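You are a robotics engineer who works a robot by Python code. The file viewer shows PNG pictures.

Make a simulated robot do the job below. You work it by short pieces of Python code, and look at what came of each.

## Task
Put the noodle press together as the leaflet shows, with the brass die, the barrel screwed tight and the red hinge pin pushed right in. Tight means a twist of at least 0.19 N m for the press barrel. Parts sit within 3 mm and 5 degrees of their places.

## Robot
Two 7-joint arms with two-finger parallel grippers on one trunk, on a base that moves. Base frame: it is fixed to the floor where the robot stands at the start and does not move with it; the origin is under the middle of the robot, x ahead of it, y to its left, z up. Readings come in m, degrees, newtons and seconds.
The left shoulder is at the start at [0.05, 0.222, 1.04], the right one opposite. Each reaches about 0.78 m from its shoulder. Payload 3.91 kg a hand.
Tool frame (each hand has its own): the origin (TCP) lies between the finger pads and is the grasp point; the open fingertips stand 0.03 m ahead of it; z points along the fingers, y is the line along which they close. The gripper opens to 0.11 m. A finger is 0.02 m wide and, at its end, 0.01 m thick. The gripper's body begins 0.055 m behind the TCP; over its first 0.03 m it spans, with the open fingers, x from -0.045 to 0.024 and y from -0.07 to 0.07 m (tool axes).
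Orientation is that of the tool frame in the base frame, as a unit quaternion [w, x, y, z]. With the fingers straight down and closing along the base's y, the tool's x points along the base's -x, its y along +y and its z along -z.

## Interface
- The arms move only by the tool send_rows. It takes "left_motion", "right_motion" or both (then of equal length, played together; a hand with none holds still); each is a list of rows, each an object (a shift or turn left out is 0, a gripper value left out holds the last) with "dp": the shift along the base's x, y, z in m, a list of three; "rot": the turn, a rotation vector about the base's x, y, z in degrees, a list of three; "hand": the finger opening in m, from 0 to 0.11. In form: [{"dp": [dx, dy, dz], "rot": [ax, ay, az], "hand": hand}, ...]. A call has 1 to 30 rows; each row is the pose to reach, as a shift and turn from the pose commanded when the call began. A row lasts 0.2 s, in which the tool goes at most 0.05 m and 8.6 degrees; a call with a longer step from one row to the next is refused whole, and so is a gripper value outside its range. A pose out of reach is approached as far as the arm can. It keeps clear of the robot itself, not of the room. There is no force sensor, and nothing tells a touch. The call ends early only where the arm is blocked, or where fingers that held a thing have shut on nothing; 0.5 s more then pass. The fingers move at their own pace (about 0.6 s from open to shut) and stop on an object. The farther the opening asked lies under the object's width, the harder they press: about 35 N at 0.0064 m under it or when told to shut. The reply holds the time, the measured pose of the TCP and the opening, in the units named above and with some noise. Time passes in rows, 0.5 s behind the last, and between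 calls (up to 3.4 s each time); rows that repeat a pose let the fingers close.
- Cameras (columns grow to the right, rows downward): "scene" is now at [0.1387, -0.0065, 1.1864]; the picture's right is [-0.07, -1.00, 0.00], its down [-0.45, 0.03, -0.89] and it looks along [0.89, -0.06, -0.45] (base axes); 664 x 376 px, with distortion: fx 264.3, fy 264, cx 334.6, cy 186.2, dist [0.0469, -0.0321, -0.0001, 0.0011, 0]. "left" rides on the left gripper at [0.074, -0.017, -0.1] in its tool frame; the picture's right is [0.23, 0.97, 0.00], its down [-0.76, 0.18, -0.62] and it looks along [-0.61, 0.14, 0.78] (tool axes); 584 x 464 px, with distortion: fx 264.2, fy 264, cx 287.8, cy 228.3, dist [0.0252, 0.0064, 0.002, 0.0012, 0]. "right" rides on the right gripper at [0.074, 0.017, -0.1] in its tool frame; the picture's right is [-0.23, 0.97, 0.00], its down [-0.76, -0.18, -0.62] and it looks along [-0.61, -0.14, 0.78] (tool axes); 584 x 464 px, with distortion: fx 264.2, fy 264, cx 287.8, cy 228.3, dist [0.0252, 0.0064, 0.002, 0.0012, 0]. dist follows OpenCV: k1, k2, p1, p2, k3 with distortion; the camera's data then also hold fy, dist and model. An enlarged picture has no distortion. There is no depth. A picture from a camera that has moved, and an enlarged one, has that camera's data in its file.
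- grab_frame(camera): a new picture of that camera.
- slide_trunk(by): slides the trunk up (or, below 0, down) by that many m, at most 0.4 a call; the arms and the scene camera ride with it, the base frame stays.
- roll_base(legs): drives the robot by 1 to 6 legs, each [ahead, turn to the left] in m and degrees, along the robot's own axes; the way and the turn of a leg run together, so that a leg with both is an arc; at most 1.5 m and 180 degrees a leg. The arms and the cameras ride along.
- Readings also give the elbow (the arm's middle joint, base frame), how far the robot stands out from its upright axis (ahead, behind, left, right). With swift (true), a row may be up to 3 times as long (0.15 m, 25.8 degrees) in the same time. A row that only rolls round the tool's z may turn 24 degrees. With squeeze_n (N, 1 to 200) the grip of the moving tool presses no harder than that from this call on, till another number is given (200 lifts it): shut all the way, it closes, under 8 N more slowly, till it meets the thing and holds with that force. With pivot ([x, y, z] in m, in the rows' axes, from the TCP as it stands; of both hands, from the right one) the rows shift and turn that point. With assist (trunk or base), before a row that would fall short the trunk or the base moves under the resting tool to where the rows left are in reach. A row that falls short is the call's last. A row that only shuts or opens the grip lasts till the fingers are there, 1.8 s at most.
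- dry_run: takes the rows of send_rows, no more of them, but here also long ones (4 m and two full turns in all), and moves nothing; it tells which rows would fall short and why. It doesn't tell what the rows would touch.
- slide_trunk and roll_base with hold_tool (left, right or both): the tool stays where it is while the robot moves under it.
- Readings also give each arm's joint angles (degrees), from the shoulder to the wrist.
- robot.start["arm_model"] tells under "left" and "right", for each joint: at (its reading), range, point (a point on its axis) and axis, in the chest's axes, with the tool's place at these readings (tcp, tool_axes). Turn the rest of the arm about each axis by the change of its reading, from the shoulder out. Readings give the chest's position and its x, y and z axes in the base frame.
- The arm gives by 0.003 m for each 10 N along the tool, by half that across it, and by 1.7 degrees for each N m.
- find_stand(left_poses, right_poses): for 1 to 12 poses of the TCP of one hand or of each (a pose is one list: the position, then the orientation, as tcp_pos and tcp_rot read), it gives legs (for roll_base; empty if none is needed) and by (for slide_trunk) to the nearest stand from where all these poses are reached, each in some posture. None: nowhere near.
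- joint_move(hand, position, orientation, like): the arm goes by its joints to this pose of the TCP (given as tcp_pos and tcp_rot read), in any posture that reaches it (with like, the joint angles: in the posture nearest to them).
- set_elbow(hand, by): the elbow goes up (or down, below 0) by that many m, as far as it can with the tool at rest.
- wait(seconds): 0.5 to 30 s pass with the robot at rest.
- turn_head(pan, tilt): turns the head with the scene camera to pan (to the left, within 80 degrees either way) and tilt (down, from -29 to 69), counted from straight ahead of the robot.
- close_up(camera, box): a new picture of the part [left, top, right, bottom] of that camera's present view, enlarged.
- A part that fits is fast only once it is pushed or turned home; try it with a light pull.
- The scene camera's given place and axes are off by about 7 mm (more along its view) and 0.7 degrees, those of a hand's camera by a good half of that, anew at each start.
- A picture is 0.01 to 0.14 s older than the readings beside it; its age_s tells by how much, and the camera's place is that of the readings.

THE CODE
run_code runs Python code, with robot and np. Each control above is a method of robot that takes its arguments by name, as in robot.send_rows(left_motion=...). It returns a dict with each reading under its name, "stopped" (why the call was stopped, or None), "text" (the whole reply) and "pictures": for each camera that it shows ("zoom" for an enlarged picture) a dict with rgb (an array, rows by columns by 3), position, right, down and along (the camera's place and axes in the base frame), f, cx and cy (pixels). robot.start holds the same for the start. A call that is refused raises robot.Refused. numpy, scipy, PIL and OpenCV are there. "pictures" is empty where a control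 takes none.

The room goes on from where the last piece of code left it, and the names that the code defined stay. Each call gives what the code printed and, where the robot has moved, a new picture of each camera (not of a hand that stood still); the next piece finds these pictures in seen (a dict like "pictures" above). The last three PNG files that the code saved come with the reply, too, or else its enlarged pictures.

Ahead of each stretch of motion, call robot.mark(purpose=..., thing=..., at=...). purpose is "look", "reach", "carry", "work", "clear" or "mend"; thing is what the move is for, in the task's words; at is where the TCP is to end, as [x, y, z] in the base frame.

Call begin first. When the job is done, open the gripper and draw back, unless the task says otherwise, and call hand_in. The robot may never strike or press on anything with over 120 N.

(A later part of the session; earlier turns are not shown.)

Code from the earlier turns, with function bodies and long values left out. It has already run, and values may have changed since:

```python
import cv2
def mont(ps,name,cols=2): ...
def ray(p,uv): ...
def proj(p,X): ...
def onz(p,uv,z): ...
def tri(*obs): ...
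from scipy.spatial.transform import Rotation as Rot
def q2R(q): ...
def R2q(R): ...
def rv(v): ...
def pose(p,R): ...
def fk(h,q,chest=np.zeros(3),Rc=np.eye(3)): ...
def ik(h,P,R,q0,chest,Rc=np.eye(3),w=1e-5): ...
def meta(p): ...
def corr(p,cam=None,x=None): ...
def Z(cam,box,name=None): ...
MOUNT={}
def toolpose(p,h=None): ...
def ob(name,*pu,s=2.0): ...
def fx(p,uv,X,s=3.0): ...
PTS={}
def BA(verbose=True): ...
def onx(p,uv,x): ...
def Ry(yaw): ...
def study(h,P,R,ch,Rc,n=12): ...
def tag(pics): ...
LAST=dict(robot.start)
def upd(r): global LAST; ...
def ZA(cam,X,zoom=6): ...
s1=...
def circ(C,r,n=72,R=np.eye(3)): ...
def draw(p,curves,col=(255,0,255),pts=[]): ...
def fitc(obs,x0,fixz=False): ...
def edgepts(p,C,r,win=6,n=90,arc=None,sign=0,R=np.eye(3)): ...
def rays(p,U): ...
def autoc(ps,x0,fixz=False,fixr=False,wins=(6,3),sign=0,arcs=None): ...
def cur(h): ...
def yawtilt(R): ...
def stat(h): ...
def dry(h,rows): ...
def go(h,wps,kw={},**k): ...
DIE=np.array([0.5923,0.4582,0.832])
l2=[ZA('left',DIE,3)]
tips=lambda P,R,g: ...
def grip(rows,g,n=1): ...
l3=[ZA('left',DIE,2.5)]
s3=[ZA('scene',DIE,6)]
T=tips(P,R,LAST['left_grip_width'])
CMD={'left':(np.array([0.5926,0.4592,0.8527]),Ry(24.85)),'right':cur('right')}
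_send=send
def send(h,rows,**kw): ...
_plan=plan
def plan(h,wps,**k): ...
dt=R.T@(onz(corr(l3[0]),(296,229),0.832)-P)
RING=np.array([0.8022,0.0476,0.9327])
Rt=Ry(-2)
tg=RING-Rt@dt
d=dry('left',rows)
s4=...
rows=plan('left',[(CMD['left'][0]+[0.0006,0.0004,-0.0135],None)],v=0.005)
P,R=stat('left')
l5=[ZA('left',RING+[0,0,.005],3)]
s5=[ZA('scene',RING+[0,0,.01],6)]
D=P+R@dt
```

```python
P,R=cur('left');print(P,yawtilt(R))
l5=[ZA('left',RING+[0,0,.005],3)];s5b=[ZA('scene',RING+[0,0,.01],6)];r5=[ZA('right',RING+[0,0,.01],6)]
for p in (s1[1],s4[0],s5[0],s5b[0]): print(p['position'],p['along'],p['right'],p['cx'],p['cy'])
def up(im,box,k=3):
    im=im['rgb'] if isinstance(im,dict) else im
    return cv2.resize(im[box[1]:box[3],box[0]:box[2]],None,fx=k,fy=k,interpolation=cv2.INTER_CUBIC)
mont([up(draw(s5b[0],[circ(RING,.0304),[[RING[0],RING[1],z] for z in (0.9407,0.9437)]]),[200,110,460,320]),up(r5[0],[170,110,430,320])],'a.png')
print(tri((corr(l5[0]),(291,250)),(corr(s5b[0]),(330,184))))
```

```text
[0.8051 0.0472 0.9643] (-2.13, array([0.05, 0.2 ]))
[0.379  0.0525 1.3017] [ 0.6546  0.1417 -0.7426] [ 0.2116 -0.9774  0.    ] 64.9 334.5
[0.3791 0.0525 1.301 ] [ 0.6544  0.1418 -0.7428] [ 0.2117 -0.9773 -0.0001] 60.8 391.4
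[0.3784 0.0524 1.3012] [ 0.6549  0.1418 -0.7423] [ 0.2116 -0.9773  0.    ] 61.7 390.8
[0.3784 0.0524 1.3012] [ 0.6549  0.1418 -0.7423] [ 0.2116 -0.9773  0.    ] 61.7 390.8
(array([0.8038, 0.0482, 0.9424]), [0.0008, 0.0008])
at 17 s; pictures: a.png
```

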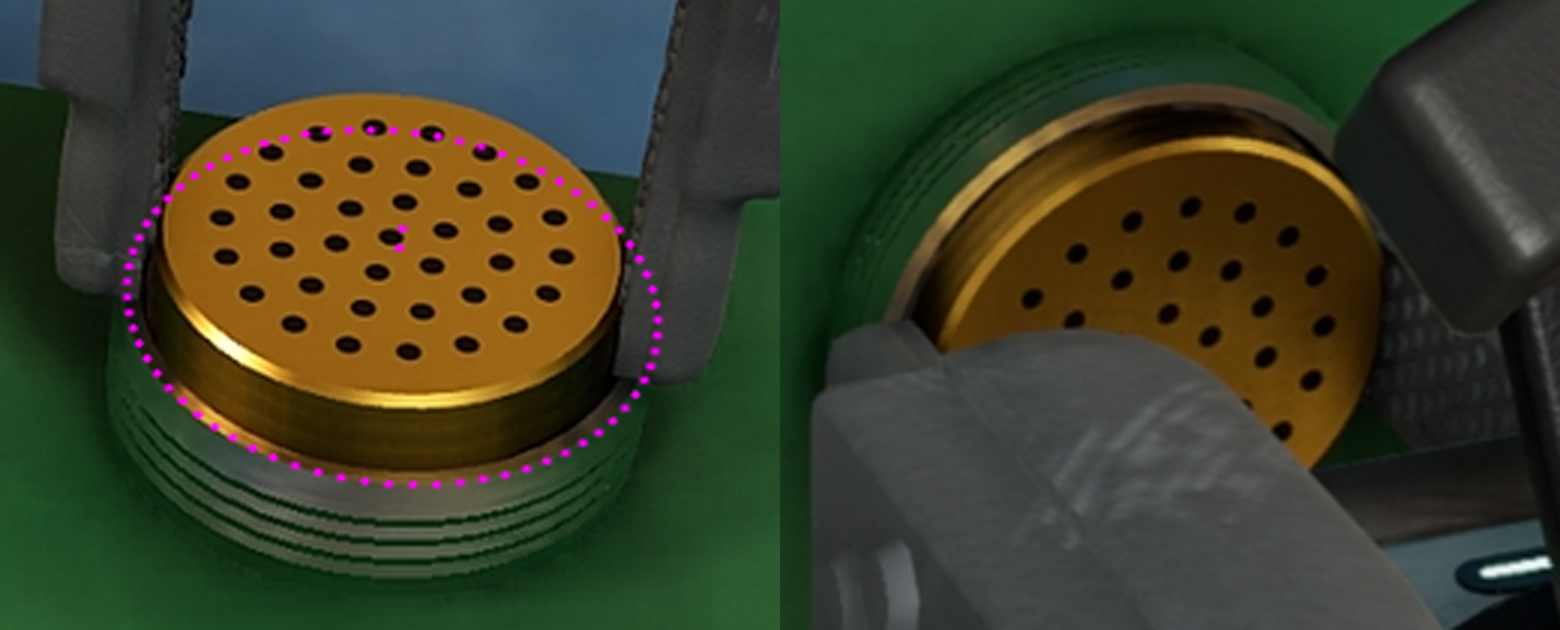

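```python
robot.mark(purpose="clear",thing="brass die",at=[0.805,0.048,1.03])
rows=[{'dp':[0,0,-0.0005],'hand':0.064},{'dp':[0,0,-0.0005],'hand':0.08}]+plan('left',[(CMD['left'][0]+[0,0,0.07],None)],v=0.025)
send('left',rows);P,R=stat('left')
l6=[ZA('left',RING+[0,0,.005],4)];s6=[ZA('scene',RING+[0,0,.01],6)];r6=[ZA('right',RING+[0,0,.01],6)];s6b=ZA('scene',P+[0,0,.08],2.5)
mont(l6+s6+r6+[s6b],'a.png')
for x in (1.0324,1.045,1.06,1.08):
    print(x,robot.find_stand(left_poses=[pose([x,0.264,0.93],Ry(180))])['text'])
print(robot.find_stand(left_poses=[pose([1.0324,0.264,0.93],Ry(180)),pose([1.0615,0.0225,0.95],Ry(0))])['text'])
print(robot.find_stand(left_poses=[pose([1.0324,0.264,0.93],Ry(180))],right_poses=[pose([0.78,-0.1,1.0],Ry(0))])['text'])
```

```text
["left joints allow a turn about the tool's z of: [40.0, -310.0]"]
left t 18.7 [0.8047 0.0468 1.0336] (-2.01, array([ 0.06, -0.11])) read [0.8048, 0.0477, 1.0336] g 0.0799 q [99.3, 2.5, -101.2, 52.7, -76.0, 87.2, -133.3] elb [0.598, 0.2538, 1.2324] chest 1.1899
1.0324 legs: [[0.0, 26.6], [0.1677, 0.0], [0.0, -56.6]]
by: -0.3
1.045 legs: [[0.0, 26.6], [0.1677, 0.0], [0.0, -56.6]]
by: -0.3
1.06 legs: [[0.0, 26.6], [0.1677, 0.0], [0.0, -56.6]]
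by: -0.3
1.08 legs: [[0.0, 63.4], [0.1677, 0.0], [0.0, -153.4]]
by: 0.0
legs: [[0.0, -45.0], [0.1061, 0.0], [0.0, -15.0]]
by: 0.0
legs: [[0.0, 26.6], [0.1677, 0.0], [0.0, -56.6]]
by: -0.3
at 19 s; pictures: scene, left, a.png
```

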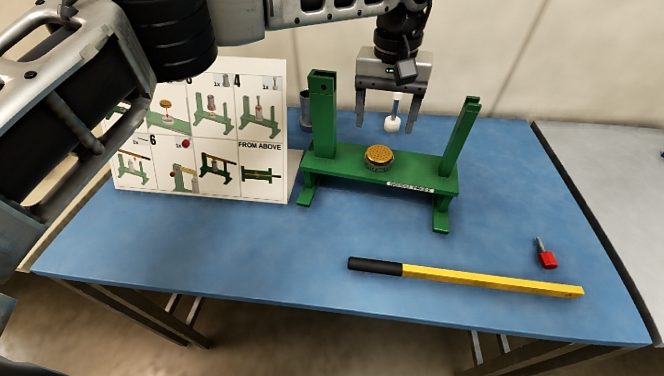

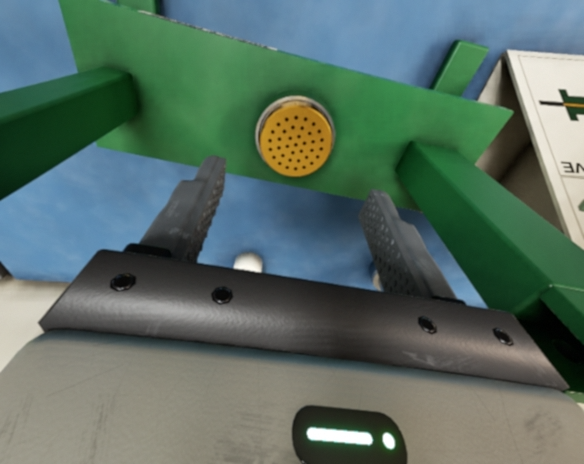

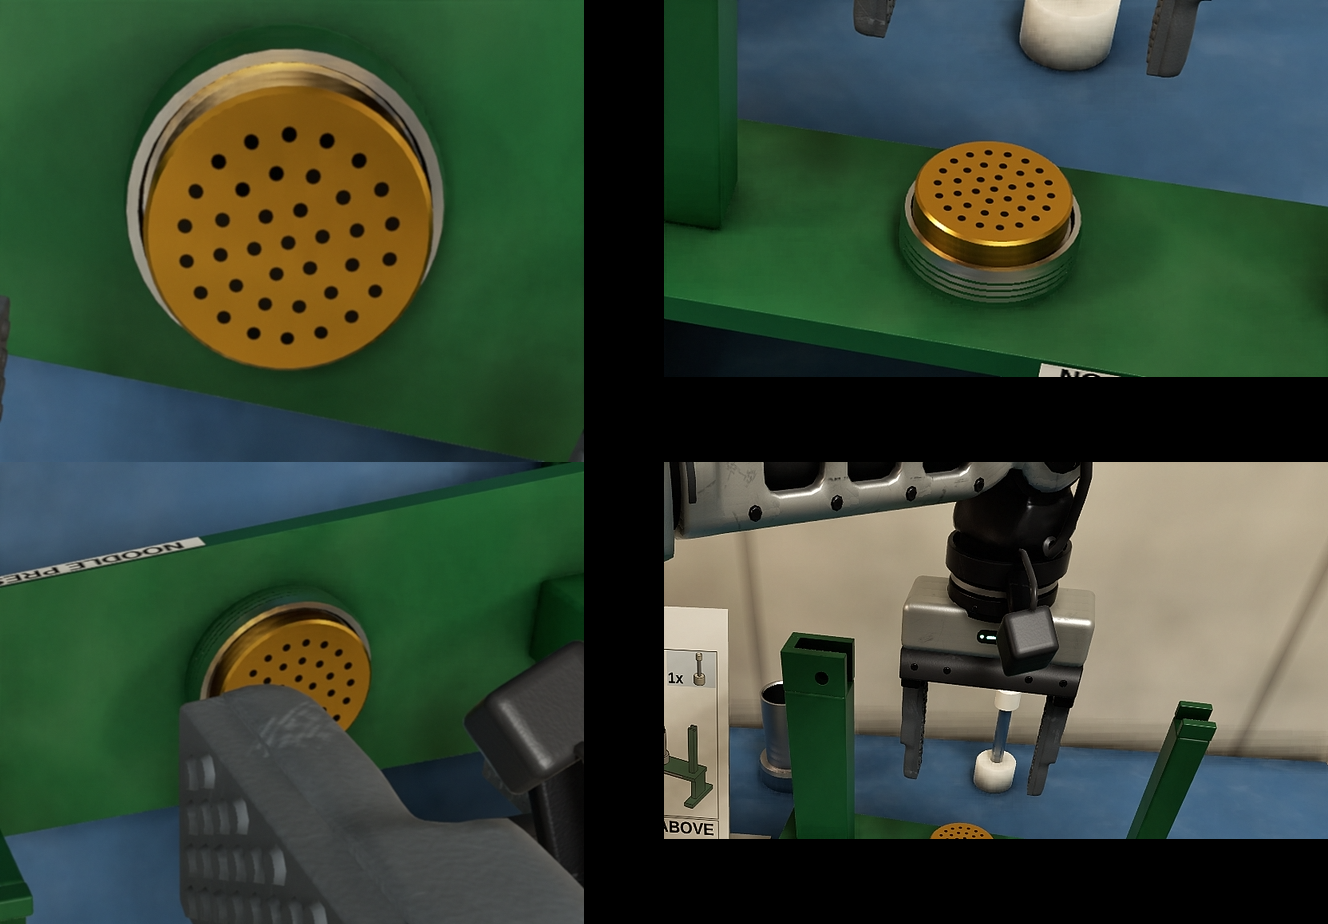

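```python
print('die',tri((corr(l6[0]),(288,243)),(corr(s6[0]),(330,184))))
autoc([l6[0],s6[0],r6[0]],[*RING,.0304],sign=-1,fixr=True,arcs=[(90,270)]*3)
def yaws(P0,P1,y0,y1):
    n=int(np.ceil(abs(y1-y0)/90))or 1
    return [(np.array(P0)+(np.array(P1)-P0)*k/n,Ry(y0+(y1-y0)*k/n)) for k in range(1,n+1)]
rows=plan('left',[([0.81,0.052,1.10],Ry(60)),([0.82,0.08,1.15],Ry(130)),([0.83,0.12,1.16],Ry(180))],w=8.2)
d=dry('left',rows)
if 'every row' in d['text']:
    robot.mark(purpose="reach",thing="press barrel",at=[1.0324,0.264,0.928])
    send('left',rows);P,R=stat('left')
```

```text
die (array([0.8028, 0.0478, 0.9435]), [0.0011, 0.0011])
[0.8037 0.048  0.9312 0.0304] n 104 mad mm 0.07
DRY 24 left hand would fall short: row 24 (row 24: joint 7 at its end (1 is at the shoulder); short by 0.001 m and 152.0 degrees; another posture of the arm reaches the last pose; with assist the robot looks for a place from which the rows are in reach)
at 19 s; pictures: scene
```

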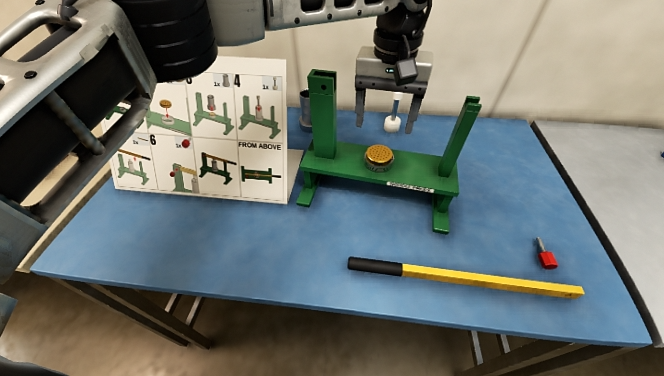

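```python
def unwrap(rows):
    prev=np.zeros(3)
    for r in rows:
        v=np.array(r.get('rot',[0,0,0]),float);n=np.linalg.norm(v)
        if n>1e-6:
            v=min([v*(n+360*k)/n for k in (-1,0,1)],key=lambda x:np.linalg.norm(x-prev))
        r['rot']=[float(x) for x in v];prev=v
    return rows
def plan(h,wps,**k):
    k.setdefault('start',CMD[h]);return unwrap(_plan(h,wps,**k))
def _send(h,rows,**kw):
    while rows:
        part,rows=rows[:30],rows[30:]
        r=upd(robot.send_rows(**{h+'_motion':part},**kw))
        extra=[l for l in r['text'].split('\n') if l.split(':')[0] not in robot.start]
        if extra: print(extra)
        if r['stopped']: return r
        d=np.array(part[-1].get('dp',[0,0,0]));Rl=rv(part[-1].get('rot',[0,0,0]))
        rows=unwrap([{**x,'dp':[float(t) for t in np.array(x['dp'])-d],'rot':list(np.degrees(Rot.from_matrix(rv(x['rot'])@Rl.T).as_rotvec()))} for x in rows])
    return r
rows=plan('left',[([0.81,0.052,1.10],Ry(60)),([0.82,0.08,1.15],Ry(130)),([0.83,0.12,1.16],Ry(180))],w=8.2)
d=dry('left',rows)
if 'every row' in d['text']:
    robot.mark(purpose="reach",thing="press barrel",at=[1.0324,0.264,0.928])
    send('left',rows);P,R=stat('left')
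```

```text
DRY 24 every row is in reach
["left joints allow a turn about the tool's z of: [200.0, -140.0]"]
left t 23.9 [0.8296 0.1193 1.1591] (-179.81, array([ 0.19, -0.2 ])) read [0.8305, 0.1197, 1.1601] g 0.0799 q [113.6, 4.1, -109.2, 39.5, -62.0, 97.3, 33.2] elb [0.5806, 0.2614, 1.3042] chest 1.1897
at 24 s; pictures: scene, left
```

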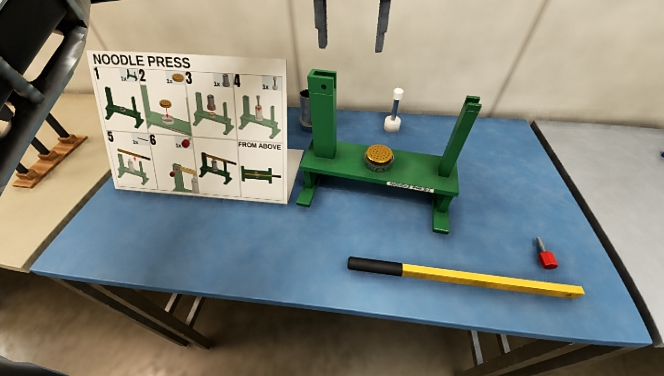

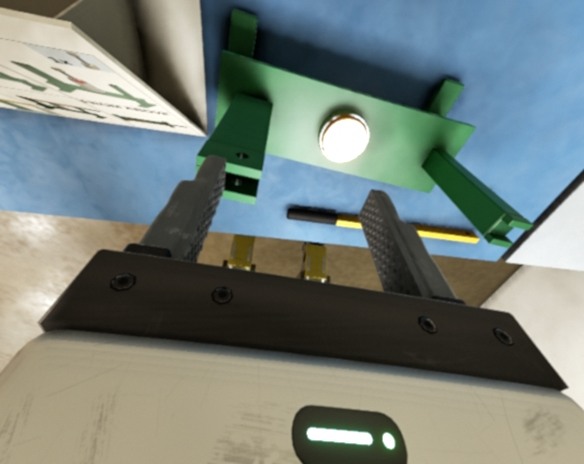

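```python
S2=tag(seen)
l7=[Z('left',[200,200,350,300]),ZA('left',[.805,.16,1.085],5),ZA('left',[.795,-.083,1.07],5),ZA('left',PTS['ltf'],6)]
mont([draw(p,[[PTS[k] for k in ('pFL','pFR','pBL','pBR','ltf','ltb')]]) for p in l7],'a.png')
s=corr(S2['scene'])
print([onz(s,u,.82) for u in [(31,269),(650,342),(330,305)]])
l=corr(S2['left'])
for u in [(243,237),(314,243),(240,266),(314,279)]: print([onx(l,u,x) for x in (0.3,0.4,0.5)])
sx=[Z('scene',[0,280,200,376]),Z('scene',[430,300,664,376])];mont(sx,'b.png')
```

```text
[array([0.4732, 0.6764, 0.82  ]), array([ 0.571 , -0.4235,  0.82  ]), array([0.5274, 0.0942, 0.82  ])]
[array([0.3   , 0.158 , 0.5801]), array([0.4   , 0.1552, 0.6927]), array([0.5   , 0.1524, 0.8053])]
[array([ 0.3   , -0.0948,  0.5474]), array([ 0.4   , -0.0557,  0.6655]), array([ 0.5   , -0.0165,  0.7835])]
[array([0.3   , 0.1495, 0.7113]), array([0.4   , 0.1482, 0.8021]), array([0.5   , 0.1468, 0.893 ])]
[array([ 0.3   , -0.081 ,  0.7175]), array([ 0.4   , -0.0441,  0.8073]), array([ 0.5   , -0.0072,  0.8971])]
at 24 s; pictures: a.png, b.png
```

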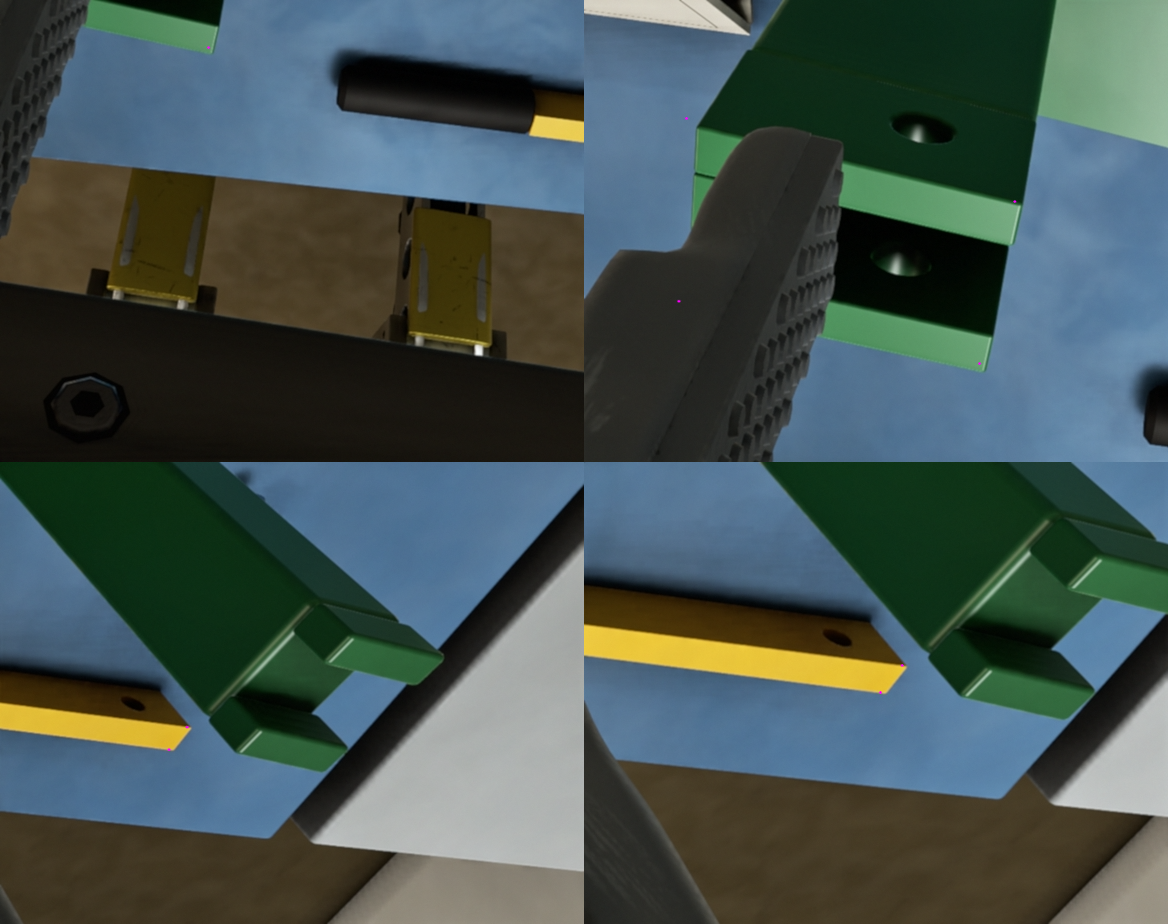

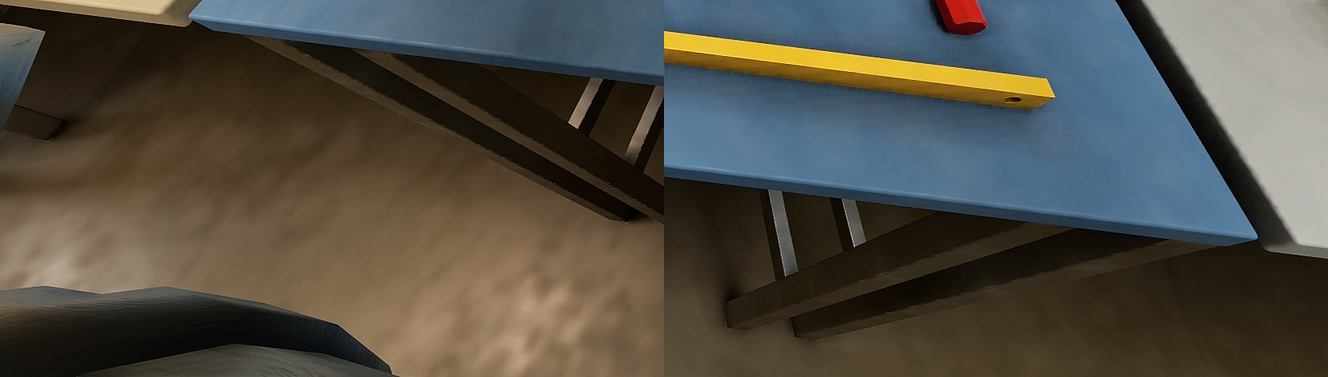

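```python
ob('ltf',(l7[3],(301,232)),s=2.5);ob('ltb',(l7[3],(323,204)),s=2.5)
r=upd(robot.roll_base(legs=[[0.07,-35]],hold_tool='left'));print(r['text'])
r=upd(robot.turn_head(pan=38,tilt=45))
P,R=stat('left');CMD['left']=((P+np.array(LAST['left_tcp_pos']))/2,q2R(LAST['left_tcp_rot']));CMD['right']=cur('right')
```

```text
t: 29.7
left_tcp_pos: [0.8299, 0.1214, 1.1587]
left_tcp_rot: [0.003, 1.0, 0.0, 0.0]
left_grip_width: 0.0799
left_joint angles: [141.9, 75.3, -118.2, 107.5, -71.3, 107.3, 66.6]
left_elbow: [0.703, 0.3649, 1.2528]
right_tcp_pos: [0.4872, -0.3536, 1.4053]
right_tcp_rot: [0.0, 0.297, 0.955, 0.003]
right_grip_width: 0.1101
right_joint angles: [167.6, 24.1, -135.3, 70.0, -28.4, 115.1, -149.0]
right_elbow: [0.2318, -0.3282, 1.4545]
trunk travel left (down, up): [-0.431, 0.052]
robot x, y, heading: [0.3229, 0.0139, -34.9]
stands out: [0.431, 0.293, 0.571, 0.405]
chest position: [0.3219, 0.0152, 1.1893]
chest axes: [[0.8223, -0.5691, 0.0001], [0.5691, 0.8223, -0.0001], [0.0, 0.0002, 1.0]]
head pan, tilt: [11.9, 48.0]
left t 31.0 [0.8287 0.1216 1.1593] (-179.96, array([-0.07, -0.3 ])) read [0.8299, 0.121, 1.1587] g 0.0799 q [141.9, 75.3, -118.2, 107.4, -71.2, 107.3, 66.6] elb [0.703, 0.3649, 1.2528] chest 1.1893
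at 31 s; pictures: scene, right
```

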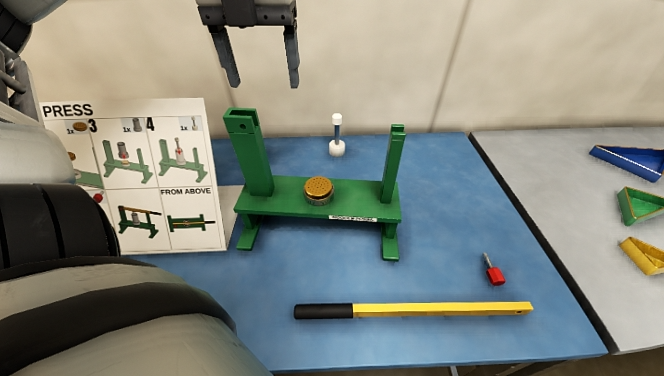

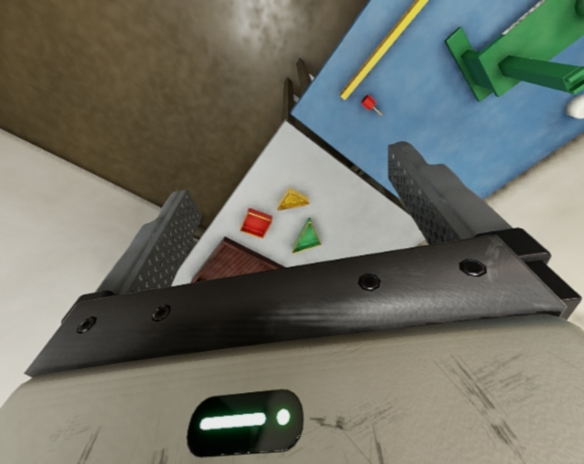

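```python
BAR=np.array([1.0324,0.264,0.925])
rows=plan('left',[([0.98,0.22,1.15],Ry(220)),([BAR[0],BAR[1],1.05],Ry(242)),([BAR[0],BAR[1],0.985],Ry(250))],w=8)
d=dry('left',rows)
if 'every row' in d['text']:
    send('left',rows);P,R=stat('left')
    l8=[ZA('left',BAR,2.5)];s8=[ZA('scene',[.805,.16,1.085],5)]
    bb=autoc(l8,[*BAR,.0272],sign=-1,fixz=True,wins=(12,6,3))
    mont([draw(l8[0],[circ(BAR,.0272),circ([BAR[0],BAR[1],.8205],.036)]),draw(s8[0],[[PTS[k] for k in ('pFL','pFR','pBL','pBR','phole')]])],'a.png')
```

```text
DRY 12 every row is in reach
["left joints allow a turn about the tool's z of: [250.0, -90.0]"]
left t 33.8 [1.0304 0.2622 0.9848] (-109.94, array([-0.1, -0.1])) read [1.0324, 0.2641, 0.9855] g 0.0799 q [106.5, 65.9, -124.4, 48.0, -71.8, 80.5, 83.3] elb [0.749, 0.3082, 1.2157] chest 1.189
[1.0295 0.2613 0.925  0.0273] n 92 mad mm 0.01
at 34 s; pictures: scene, left, a.png
```

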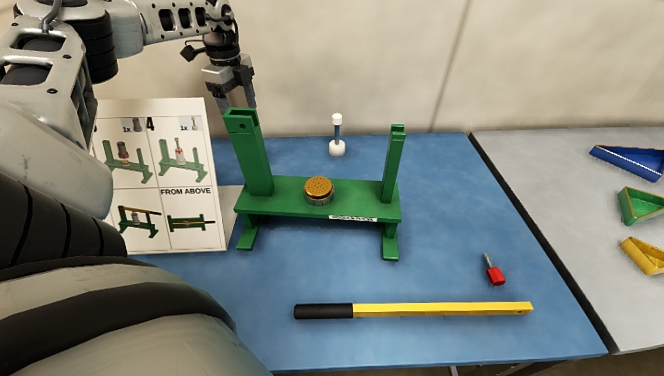

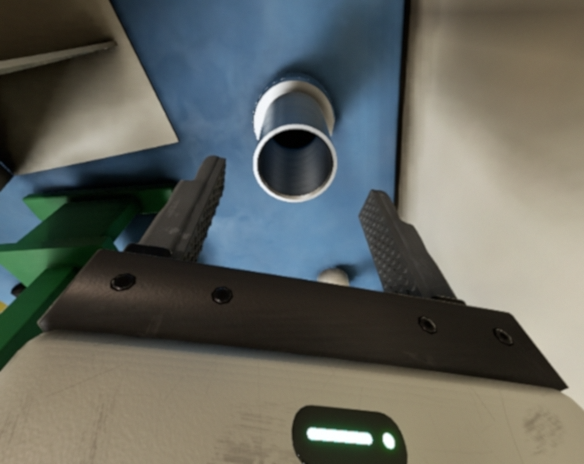

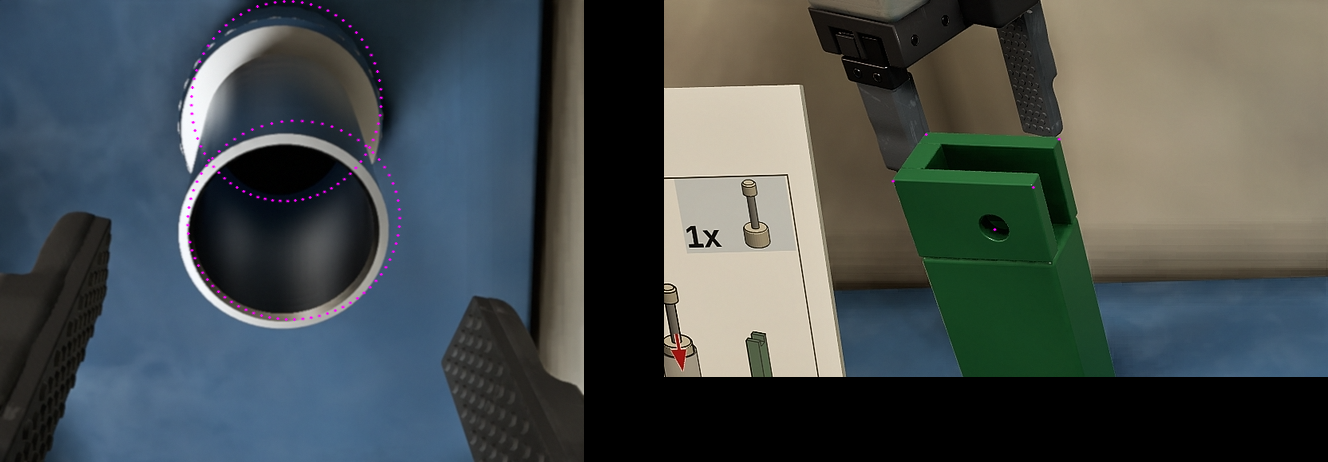

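```python
def fuse(p):
    h=p['cam']
    if h=='scene' or p.get('fused'): return p
    P,R=toolpose(p);P2=np.array(LAST[h+'_tcp_pos']);R2=q2R(LAST[h+'_tcp_rot'])
    P=0.25*P+0.75*P2;R=Rot.from_matrix([R,R2]).mean([0.35,0.65]).as_matrix()
    p['position']=P+R@MOUNT[h][0];p['right'],p['down'],p['along']=(R@MOUNT[h][1]).T;p['fused']=True
    return p
def Z(cam,box,name=None):
    r=robot.close_up(camera=cam, box=[float(x) for x in box])
    p=dict(r['pictures']['zoom']);p['cam']=cam
    return fuse(p)
def G(cam):
    p=dict(robot.grab_frame(camera=cam)['pictures'][cam]);p['cam']=cam;return fuse(p)
def cur(h): return toolpose(G(h))
BAR=np.array([1.0315,0.2632,0.925])
rows=grip(plan('left',[([BAR[0],BAR[1],0.927],Ry(250))],v=0.02),0.0)
send('left',rows,squeeze_n=30);P,R=stat('left')
l9=[ZA('left',BAR-[0,0,.01],1.8)]
bb=autoc(l9,[*BAR,.0272],sign=-1,fixr=True,wins=(12,6,3))
bt=R.T@(bb[:3]-P);print(bt)
mont([draw(l9[0],[circ(bb[:3],.0272),circ([bb[0],bb[1],.8205],.036)])],'a.png')
```

```text
["left joints allow a turn about the tool's z of: [250.0, -90.0]"]
left t 35.8 [1.0308 0.2646 0.9275] (-109.96, array([-0.18,  0.01])) read [1.0308, 0.265, 0.9278] g 0.0528 q [96.8, 64.5, -123.4, 45.6, -68.1, 73.2, 81.7] elb [0.758, 0.3026, 1.1947] chest 1.189
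[1.0306 0.2631 0.9257 0.0272] n 66 mad mm 0.06
[-0.0015  0.0003  0.0018]
at 36 s; pictures: scene, left, a.png
```

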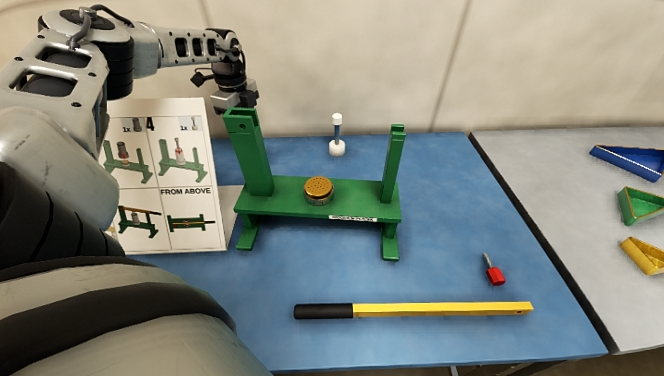

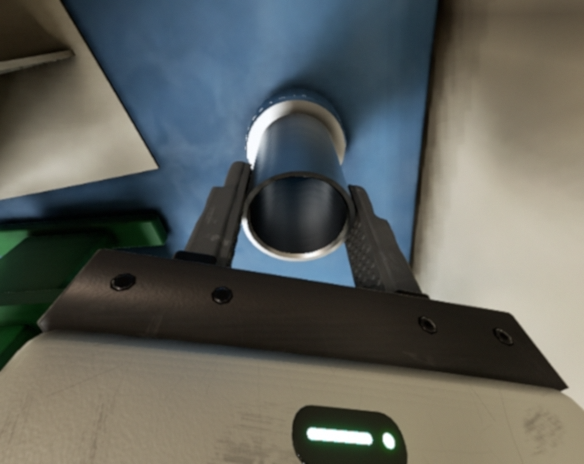

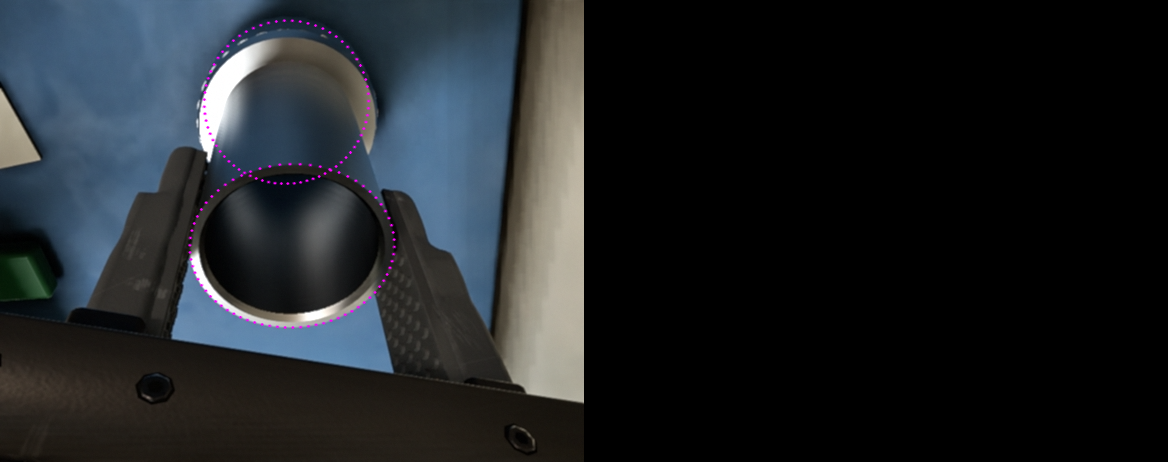

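```python
RING=np.array([0.8024,0.0477,0.9325])
tg=RING-Ry(250)@bt;tg[2]=1.058
rows=plan('left',[([1.025,0.255,1.01],None),([0.93,0.07,1.085],None),([0.86,tg[1],1.085],None),(tg+[0,0,.02],None),(tg,None)],blend=0.025,v=0.038)
d=dry('left',rows)
if 'every row' in d['text']:
    robot.mark(purpose="carry",thing="press barrel",at=[float(tg[0]),float(tg[1]),1.035])
    send('left',rows);P,R=stat('left');print(CMD['left'][0])
    l10=[ZA('left',P-[0,0,.08],3)];s10=[ZA('scene',P-[0,0,.07],3.2)];s10.append(ZA('scene',RING+[0,0,.01],6));l10.append(ZA('left',P-[0,0,.01],1.8))
    B=P+R@bt;Bb=P+R@(bt+[0,0,.105]);print(B,Bb)
    mont([draw(p,[circ(B,.0272),circ(Bb,.036),circ(RING,.0304)]) for p in l10+s10],'a.png')
```

```text
DRY 14 every row is in reach
["left joints allow a turn about the tool's z of: [320.0, -20.0]"]
left t 39.0 [0.803  0.0487 1.0577] (-109.94, array([-0.15,  0.  ])) read [0.8034, 0.0489, 1.0581] g 0.0528 q [125.1, 68.4, -119.0, 117.0, -77.1, 88.1, 150.0] elb [0.7312, 0.3296, 1.252] chest 1.1872
[0.8027 0.0492 1.058 ]
[0.8028 0.0472 1.0559] [0.8025 0.0472 0.9509]
at 39 s; pictures: scene, left, a.png
```

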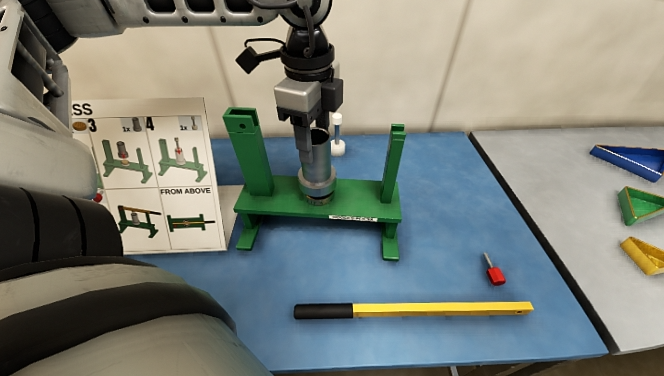

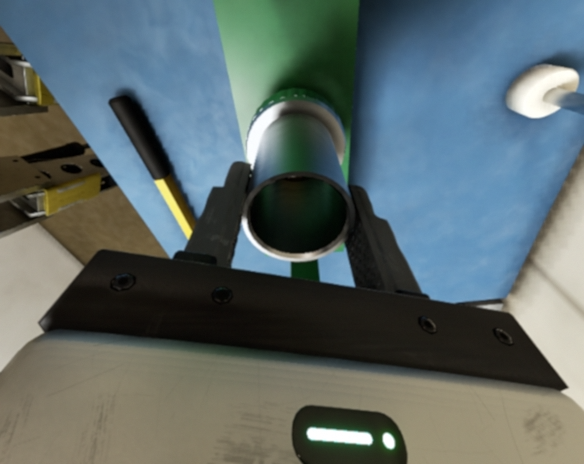

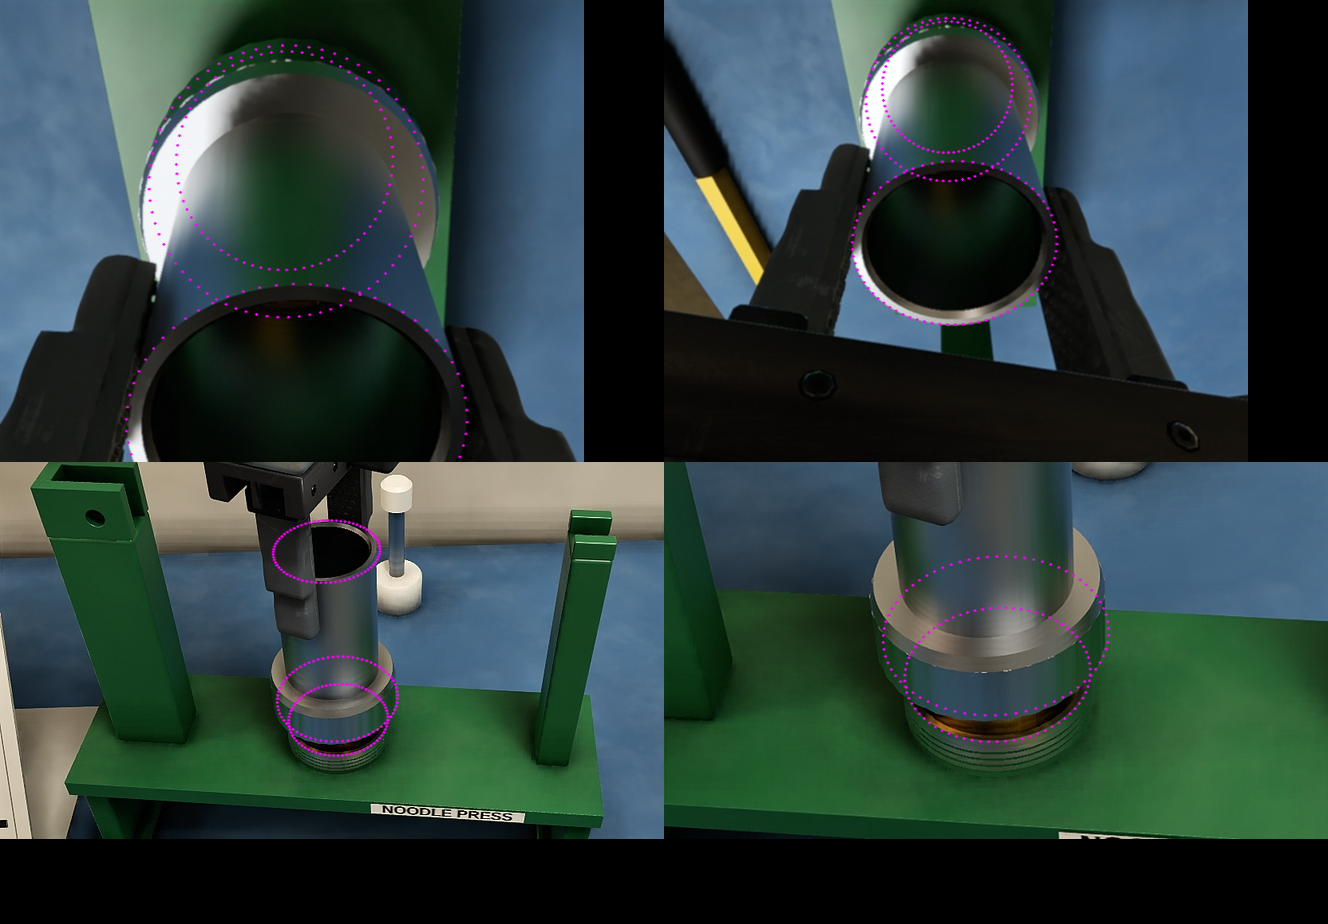

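```python
p=s10[1]
fl=autoc([p,l10[0]],[.8025,.048,.9735,.036],wins=(8,5,3),sign=-1,arcs=[(50,310),(0,180)])
f1=autoc([p],fl,fixz=True,wins=(4,3),sign=-1,arcs=[(50,310)])
f2=autoc([l10[0]],fl,fixz=True,wins=(4,3),sign=-1,arcs=[(0,180)])
rg=autoc([p],[*RING,.0304],fixz=True,fixr=True,wins=(5,3),arcs=[(115,245)])
fb=autoc([p],[.802,.048,.951,.0365],fixz=True,wins=(7,3),arcs=[(95,265)])
mont([up(draw(p,[circ(f1[:3],f1[3]),circ(rg[:3],rg[3]),circ(rg[:3]-[0,0,.017],rg[3]),circ(fb[:3],fb[3])]),[180,40,480,340],3),up(p,[180,40,480,340],3)],'a.png')
```

```text
[0.8041 0.0491 0.9737 0.0351] n 93 mad mm 0.06
[0.8041 0.0491 0.9737 0.0351] n 59 mad mm 0.01
[0.8038 0.0493 0.9737 0.0353] n 36 mad mm 0.18
[0.803  0.048  0.9325 0.0304] n 35 mad mm 0.07
[0.8003 0.0485 0.951  0.0363] n 45 mad mm 0.09
at 39 s; pictures: a.png
```

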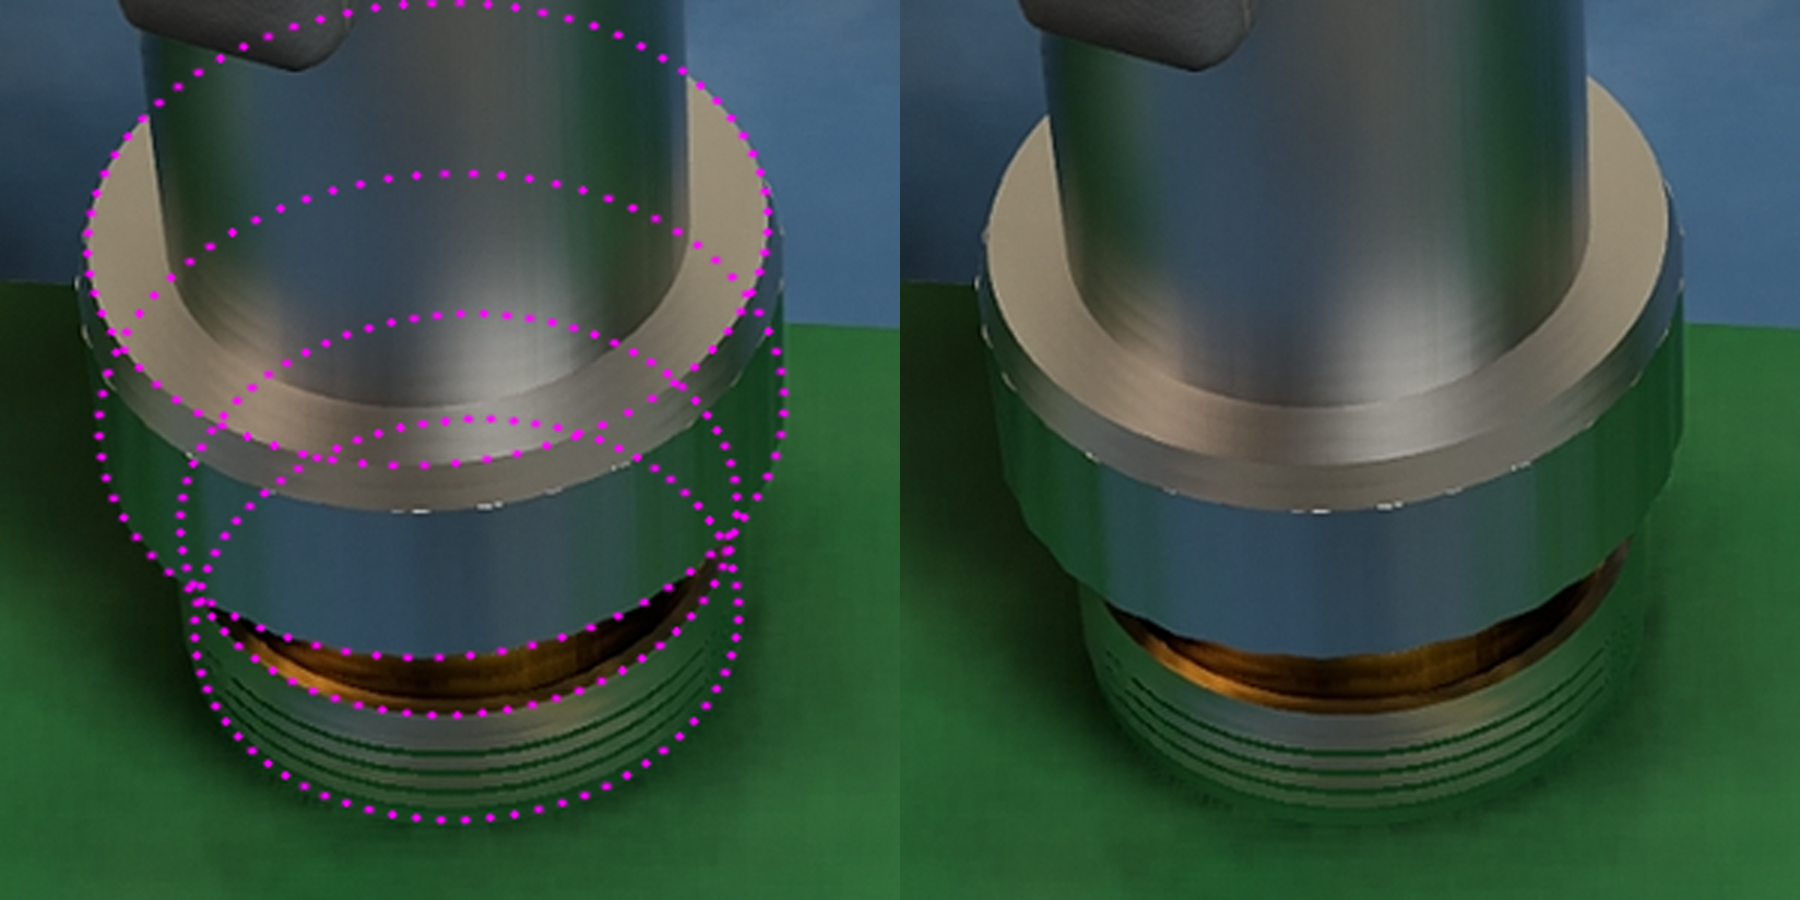

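```python
c0=CMD['left'][0]+[-0.0004,-0.0008,0]
rows=plan('left',[([c0[0],c0[1],1.052],None),([c0[0],c0[1],1.035],None)],v=0.006,blend=0.002)
send('left',rows);P,R=stat('left');print(CMD['left'][0])
def barcheck(name='a.png'):
    P,R=cur('left')
    l=Z('left',[120,70,460,300]);s=ZA('scene',RING+[0,0,.01],6);s2=ZA('scene',RING+[0,0,.06],2.4)
    b=autoc([l],[*(P+R@bt),.0272],sign=-1,fixr=True,wins=(8,4,3));print('top in tool',R.T@(b[:3]-P))
    f=autoc([s],[.803,.048,b[2]-0.0822,.0351],fixz=True,fixr=True,wins=(6,3),sign=-1,arcs=[(50,310)])
    mont([draw(l,[circ(b[:3],.0272)]),s,s2],name)
    return l,s,s2
k1=barcheck()
```

```text
["left joints allow a turn about the tool's z of: [320.0, -20.0]"]
left t 40.5 [0.8024 0.0473 1.0383] (-110.09, array([ 0.  , -0.04])) read [0.8029, 0.0471, 1.0381] g 0.0529 q [122.6, 68.6, -119.8, 117.5, -79.5, 85.5, 150.2] elb [0.7339, 0.3318, 1.2478] chest 1.1874
[0.8023 0.0484 1.035 ]
[0.8021 0.0454 1.036  0.0272] n 67 mad mm 0.08
top in tool [-0.0019  0.0004  0.0024]
[0.8048 0.0482 0.9538 0.0351] n 63 mad mm 0.08
at 41 s; pictures: scene, left, a.png
```

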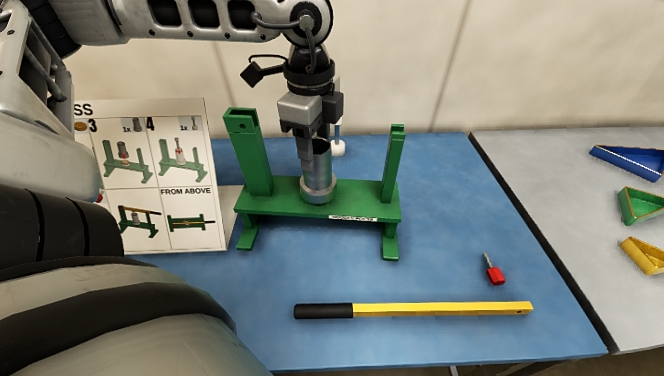

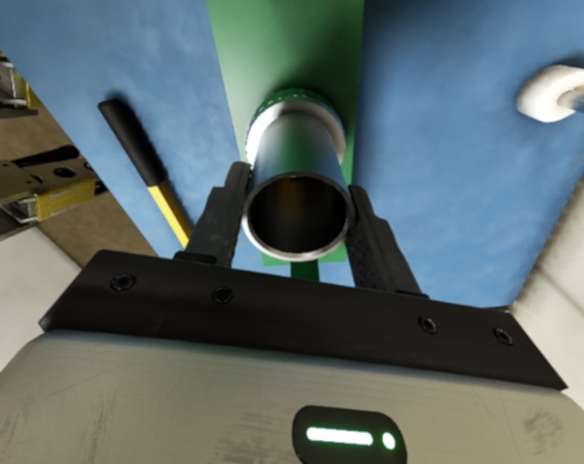

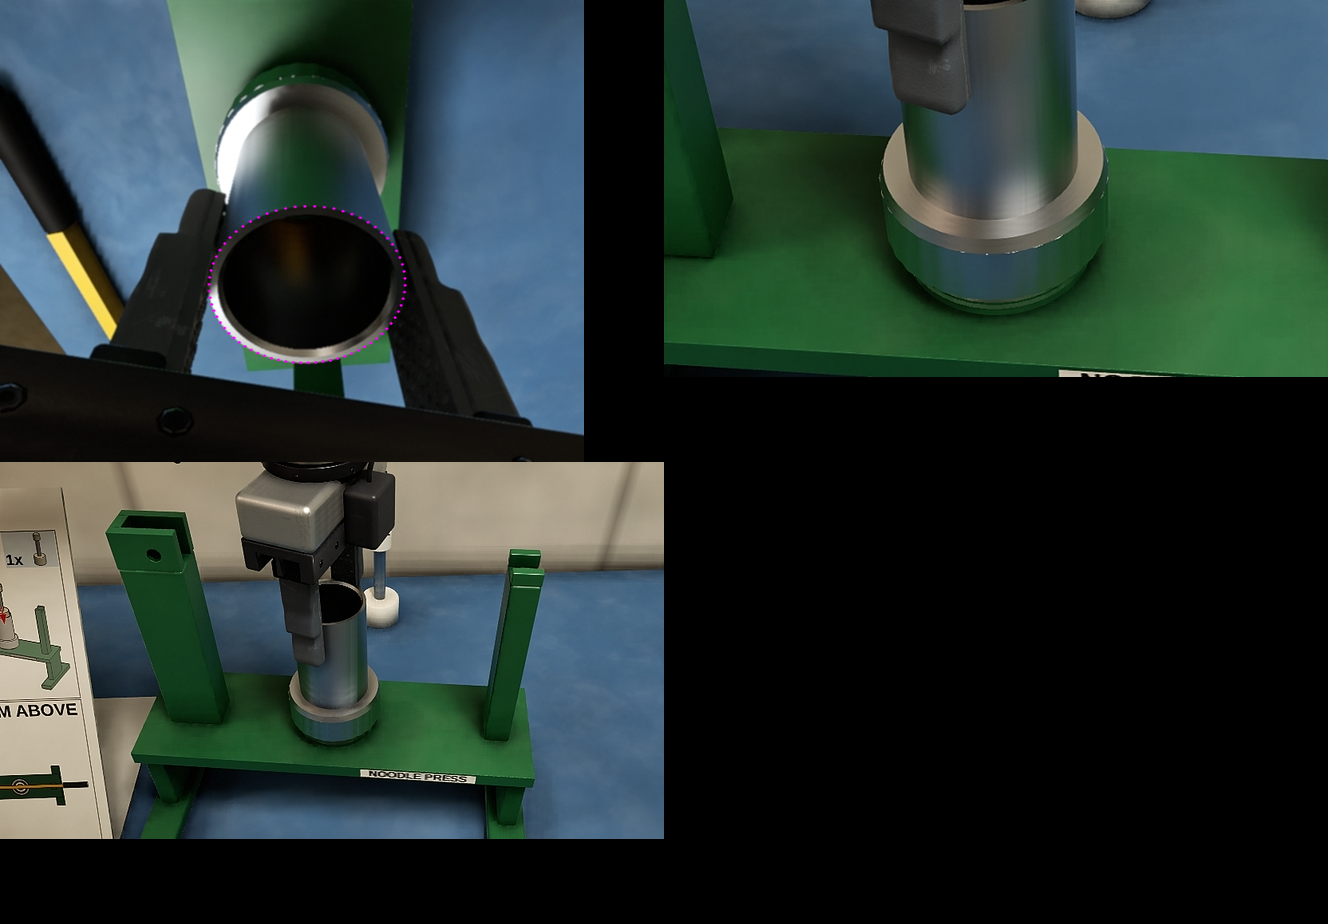

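```python
def intool(p):
    P,R=toolpose(p)
    b=autoc([p],[*(P+R@bt),.0272],sign=-1,fixr=True,wins=(8,4,3))
    a0=np.degrees(np.arctan2(R[1,0],R[0,0]))
    f=autoc([p],[b[0],b[1],b[2]-0.0822,.0351],fixz=True,fixr=True,wins=(6,3),sign=-1,arcs=[((a0-80)%360,(a0-80)%360+180)])
    print('top',R.T@(b[:3]-P),'flange',R.T@(f[:3]-P));return b,f
for p in (l8[0],):
    P,R=toolpose(p);b=autoc([p],[1.0295,.2613,.925,.0272],sign=-1,fixr=True);f=autoc([p],[b[0],b[1],b[2]-0.0822,.0351],fixr=True,wins=(6,3),sign=-1,arcs=[(350,350+180)])
for p in (l9[0],l10[1],k1[0]): b,f=intool(p)
mont([up(draw(p,[circ(b[:3],.0272),circ(f[:3],.0351)]),[150,40,450,380],2)],'a.png',1)
```

```text
[1.0295 0.2616 0.9255 0.0272] n 92 mad mm 0.0
[1.0297 0.262  0.8446 0.0351] n 47 mad mm 0.01
[1.0306 0.2632 0.9257 0.0272] n 66 mad mm 0.06
[1.0307 0.2634 0.8435 0.0351] n 47 mad mm 0.09
top [-0.0014  0.0003  0.0018] flange [-0.0011  0.0005  0.084 ]
[0.8027 0.0469 1.0557 0.0272] n 66 mad mm 0.08
[0.8029 0.0474 0.9735 0.0351] n 40 mad mm 0.06
top [-0.0017  0.0003  0.002 ] flange [-0.0012  0.0005  0.0842]
[0.8021 0.0454 1.036  0.0272] n 67 mad mm 0.08
[0.8022 0.046  0.9538 0.0351] n 46 mad mm 0.07
top [-0.0019  0.0004  0.0024] flange [-0.0012  0.0002  0.0846]
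at 41 s; pictures: a.png
```

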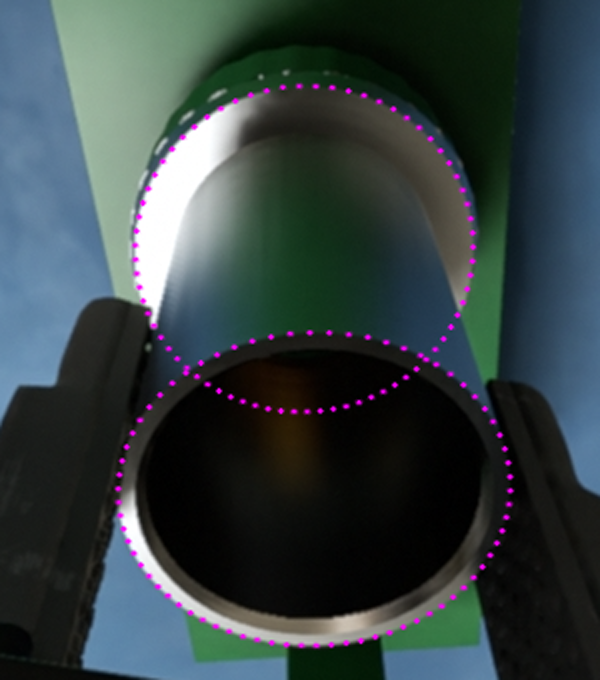

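```python
def screw(ang,z1,axis,off,step=8.4):
    P0,R0=CMD['left'];n=int(np.ceil(abs(ang)/step));rows=[]
    a0=(P0+R0@off)[:2]
    for i in range(1,n+1):
        a=ang*i/n;R=rv([0,0,a])@R0
        ax=a0+(np.array(axis)-a0)*min(1,i/3)
        P=np.r_[ax,P0[2]+(z1-P0[2])*i/n]-R@off
        rows.append({'dp':[float(x) for x in P-P0],'rot':[0,0,float(a)]})
    return rows
FB=[215,95,415,275]
F0=Z('scene',FB)
AX=np.array([0.8021,0.0465]);off=np.array([-0.0014,0.0,0])
robot.mark(purpose="work",thing="press barrel",at=[0.802,0.047,1.03])
send('left',screw(-118,1.0345,AX,off),squeeze_n=14);P,R=stat('left');print(CMD['left'][0],yawtilt(CMD['left'][1]))
k2=barcheck()
```

```text
["left joints allow a turn about the tool's z of: [200.0, -140.0]"]
left t 43.9 [0.8025 0.0467 1.038 ] (132.29, array([-0.05,  0.03])) read [0.8024, 0.0468, 1.0378] g 0.0529 q [118.5, 68.7, -115.5, 117.2, -80.4, 86.8, 32.9] elb [0.7359, 0.3277, 1.2402] chest 1.1892
[0.803  0.0455 1.0345] (132.0, array([-0., -0.]))
[0.801  0.0478 1.0356 0.0272] n 66 mad mm 0.02
top in tool [-0.0018  0.0004  0.0024]
[0.8043 0.0482 0.9534 0.0351] n 63 mad mm 0.01
at 44 s; pictures: scene, left, a.png
```

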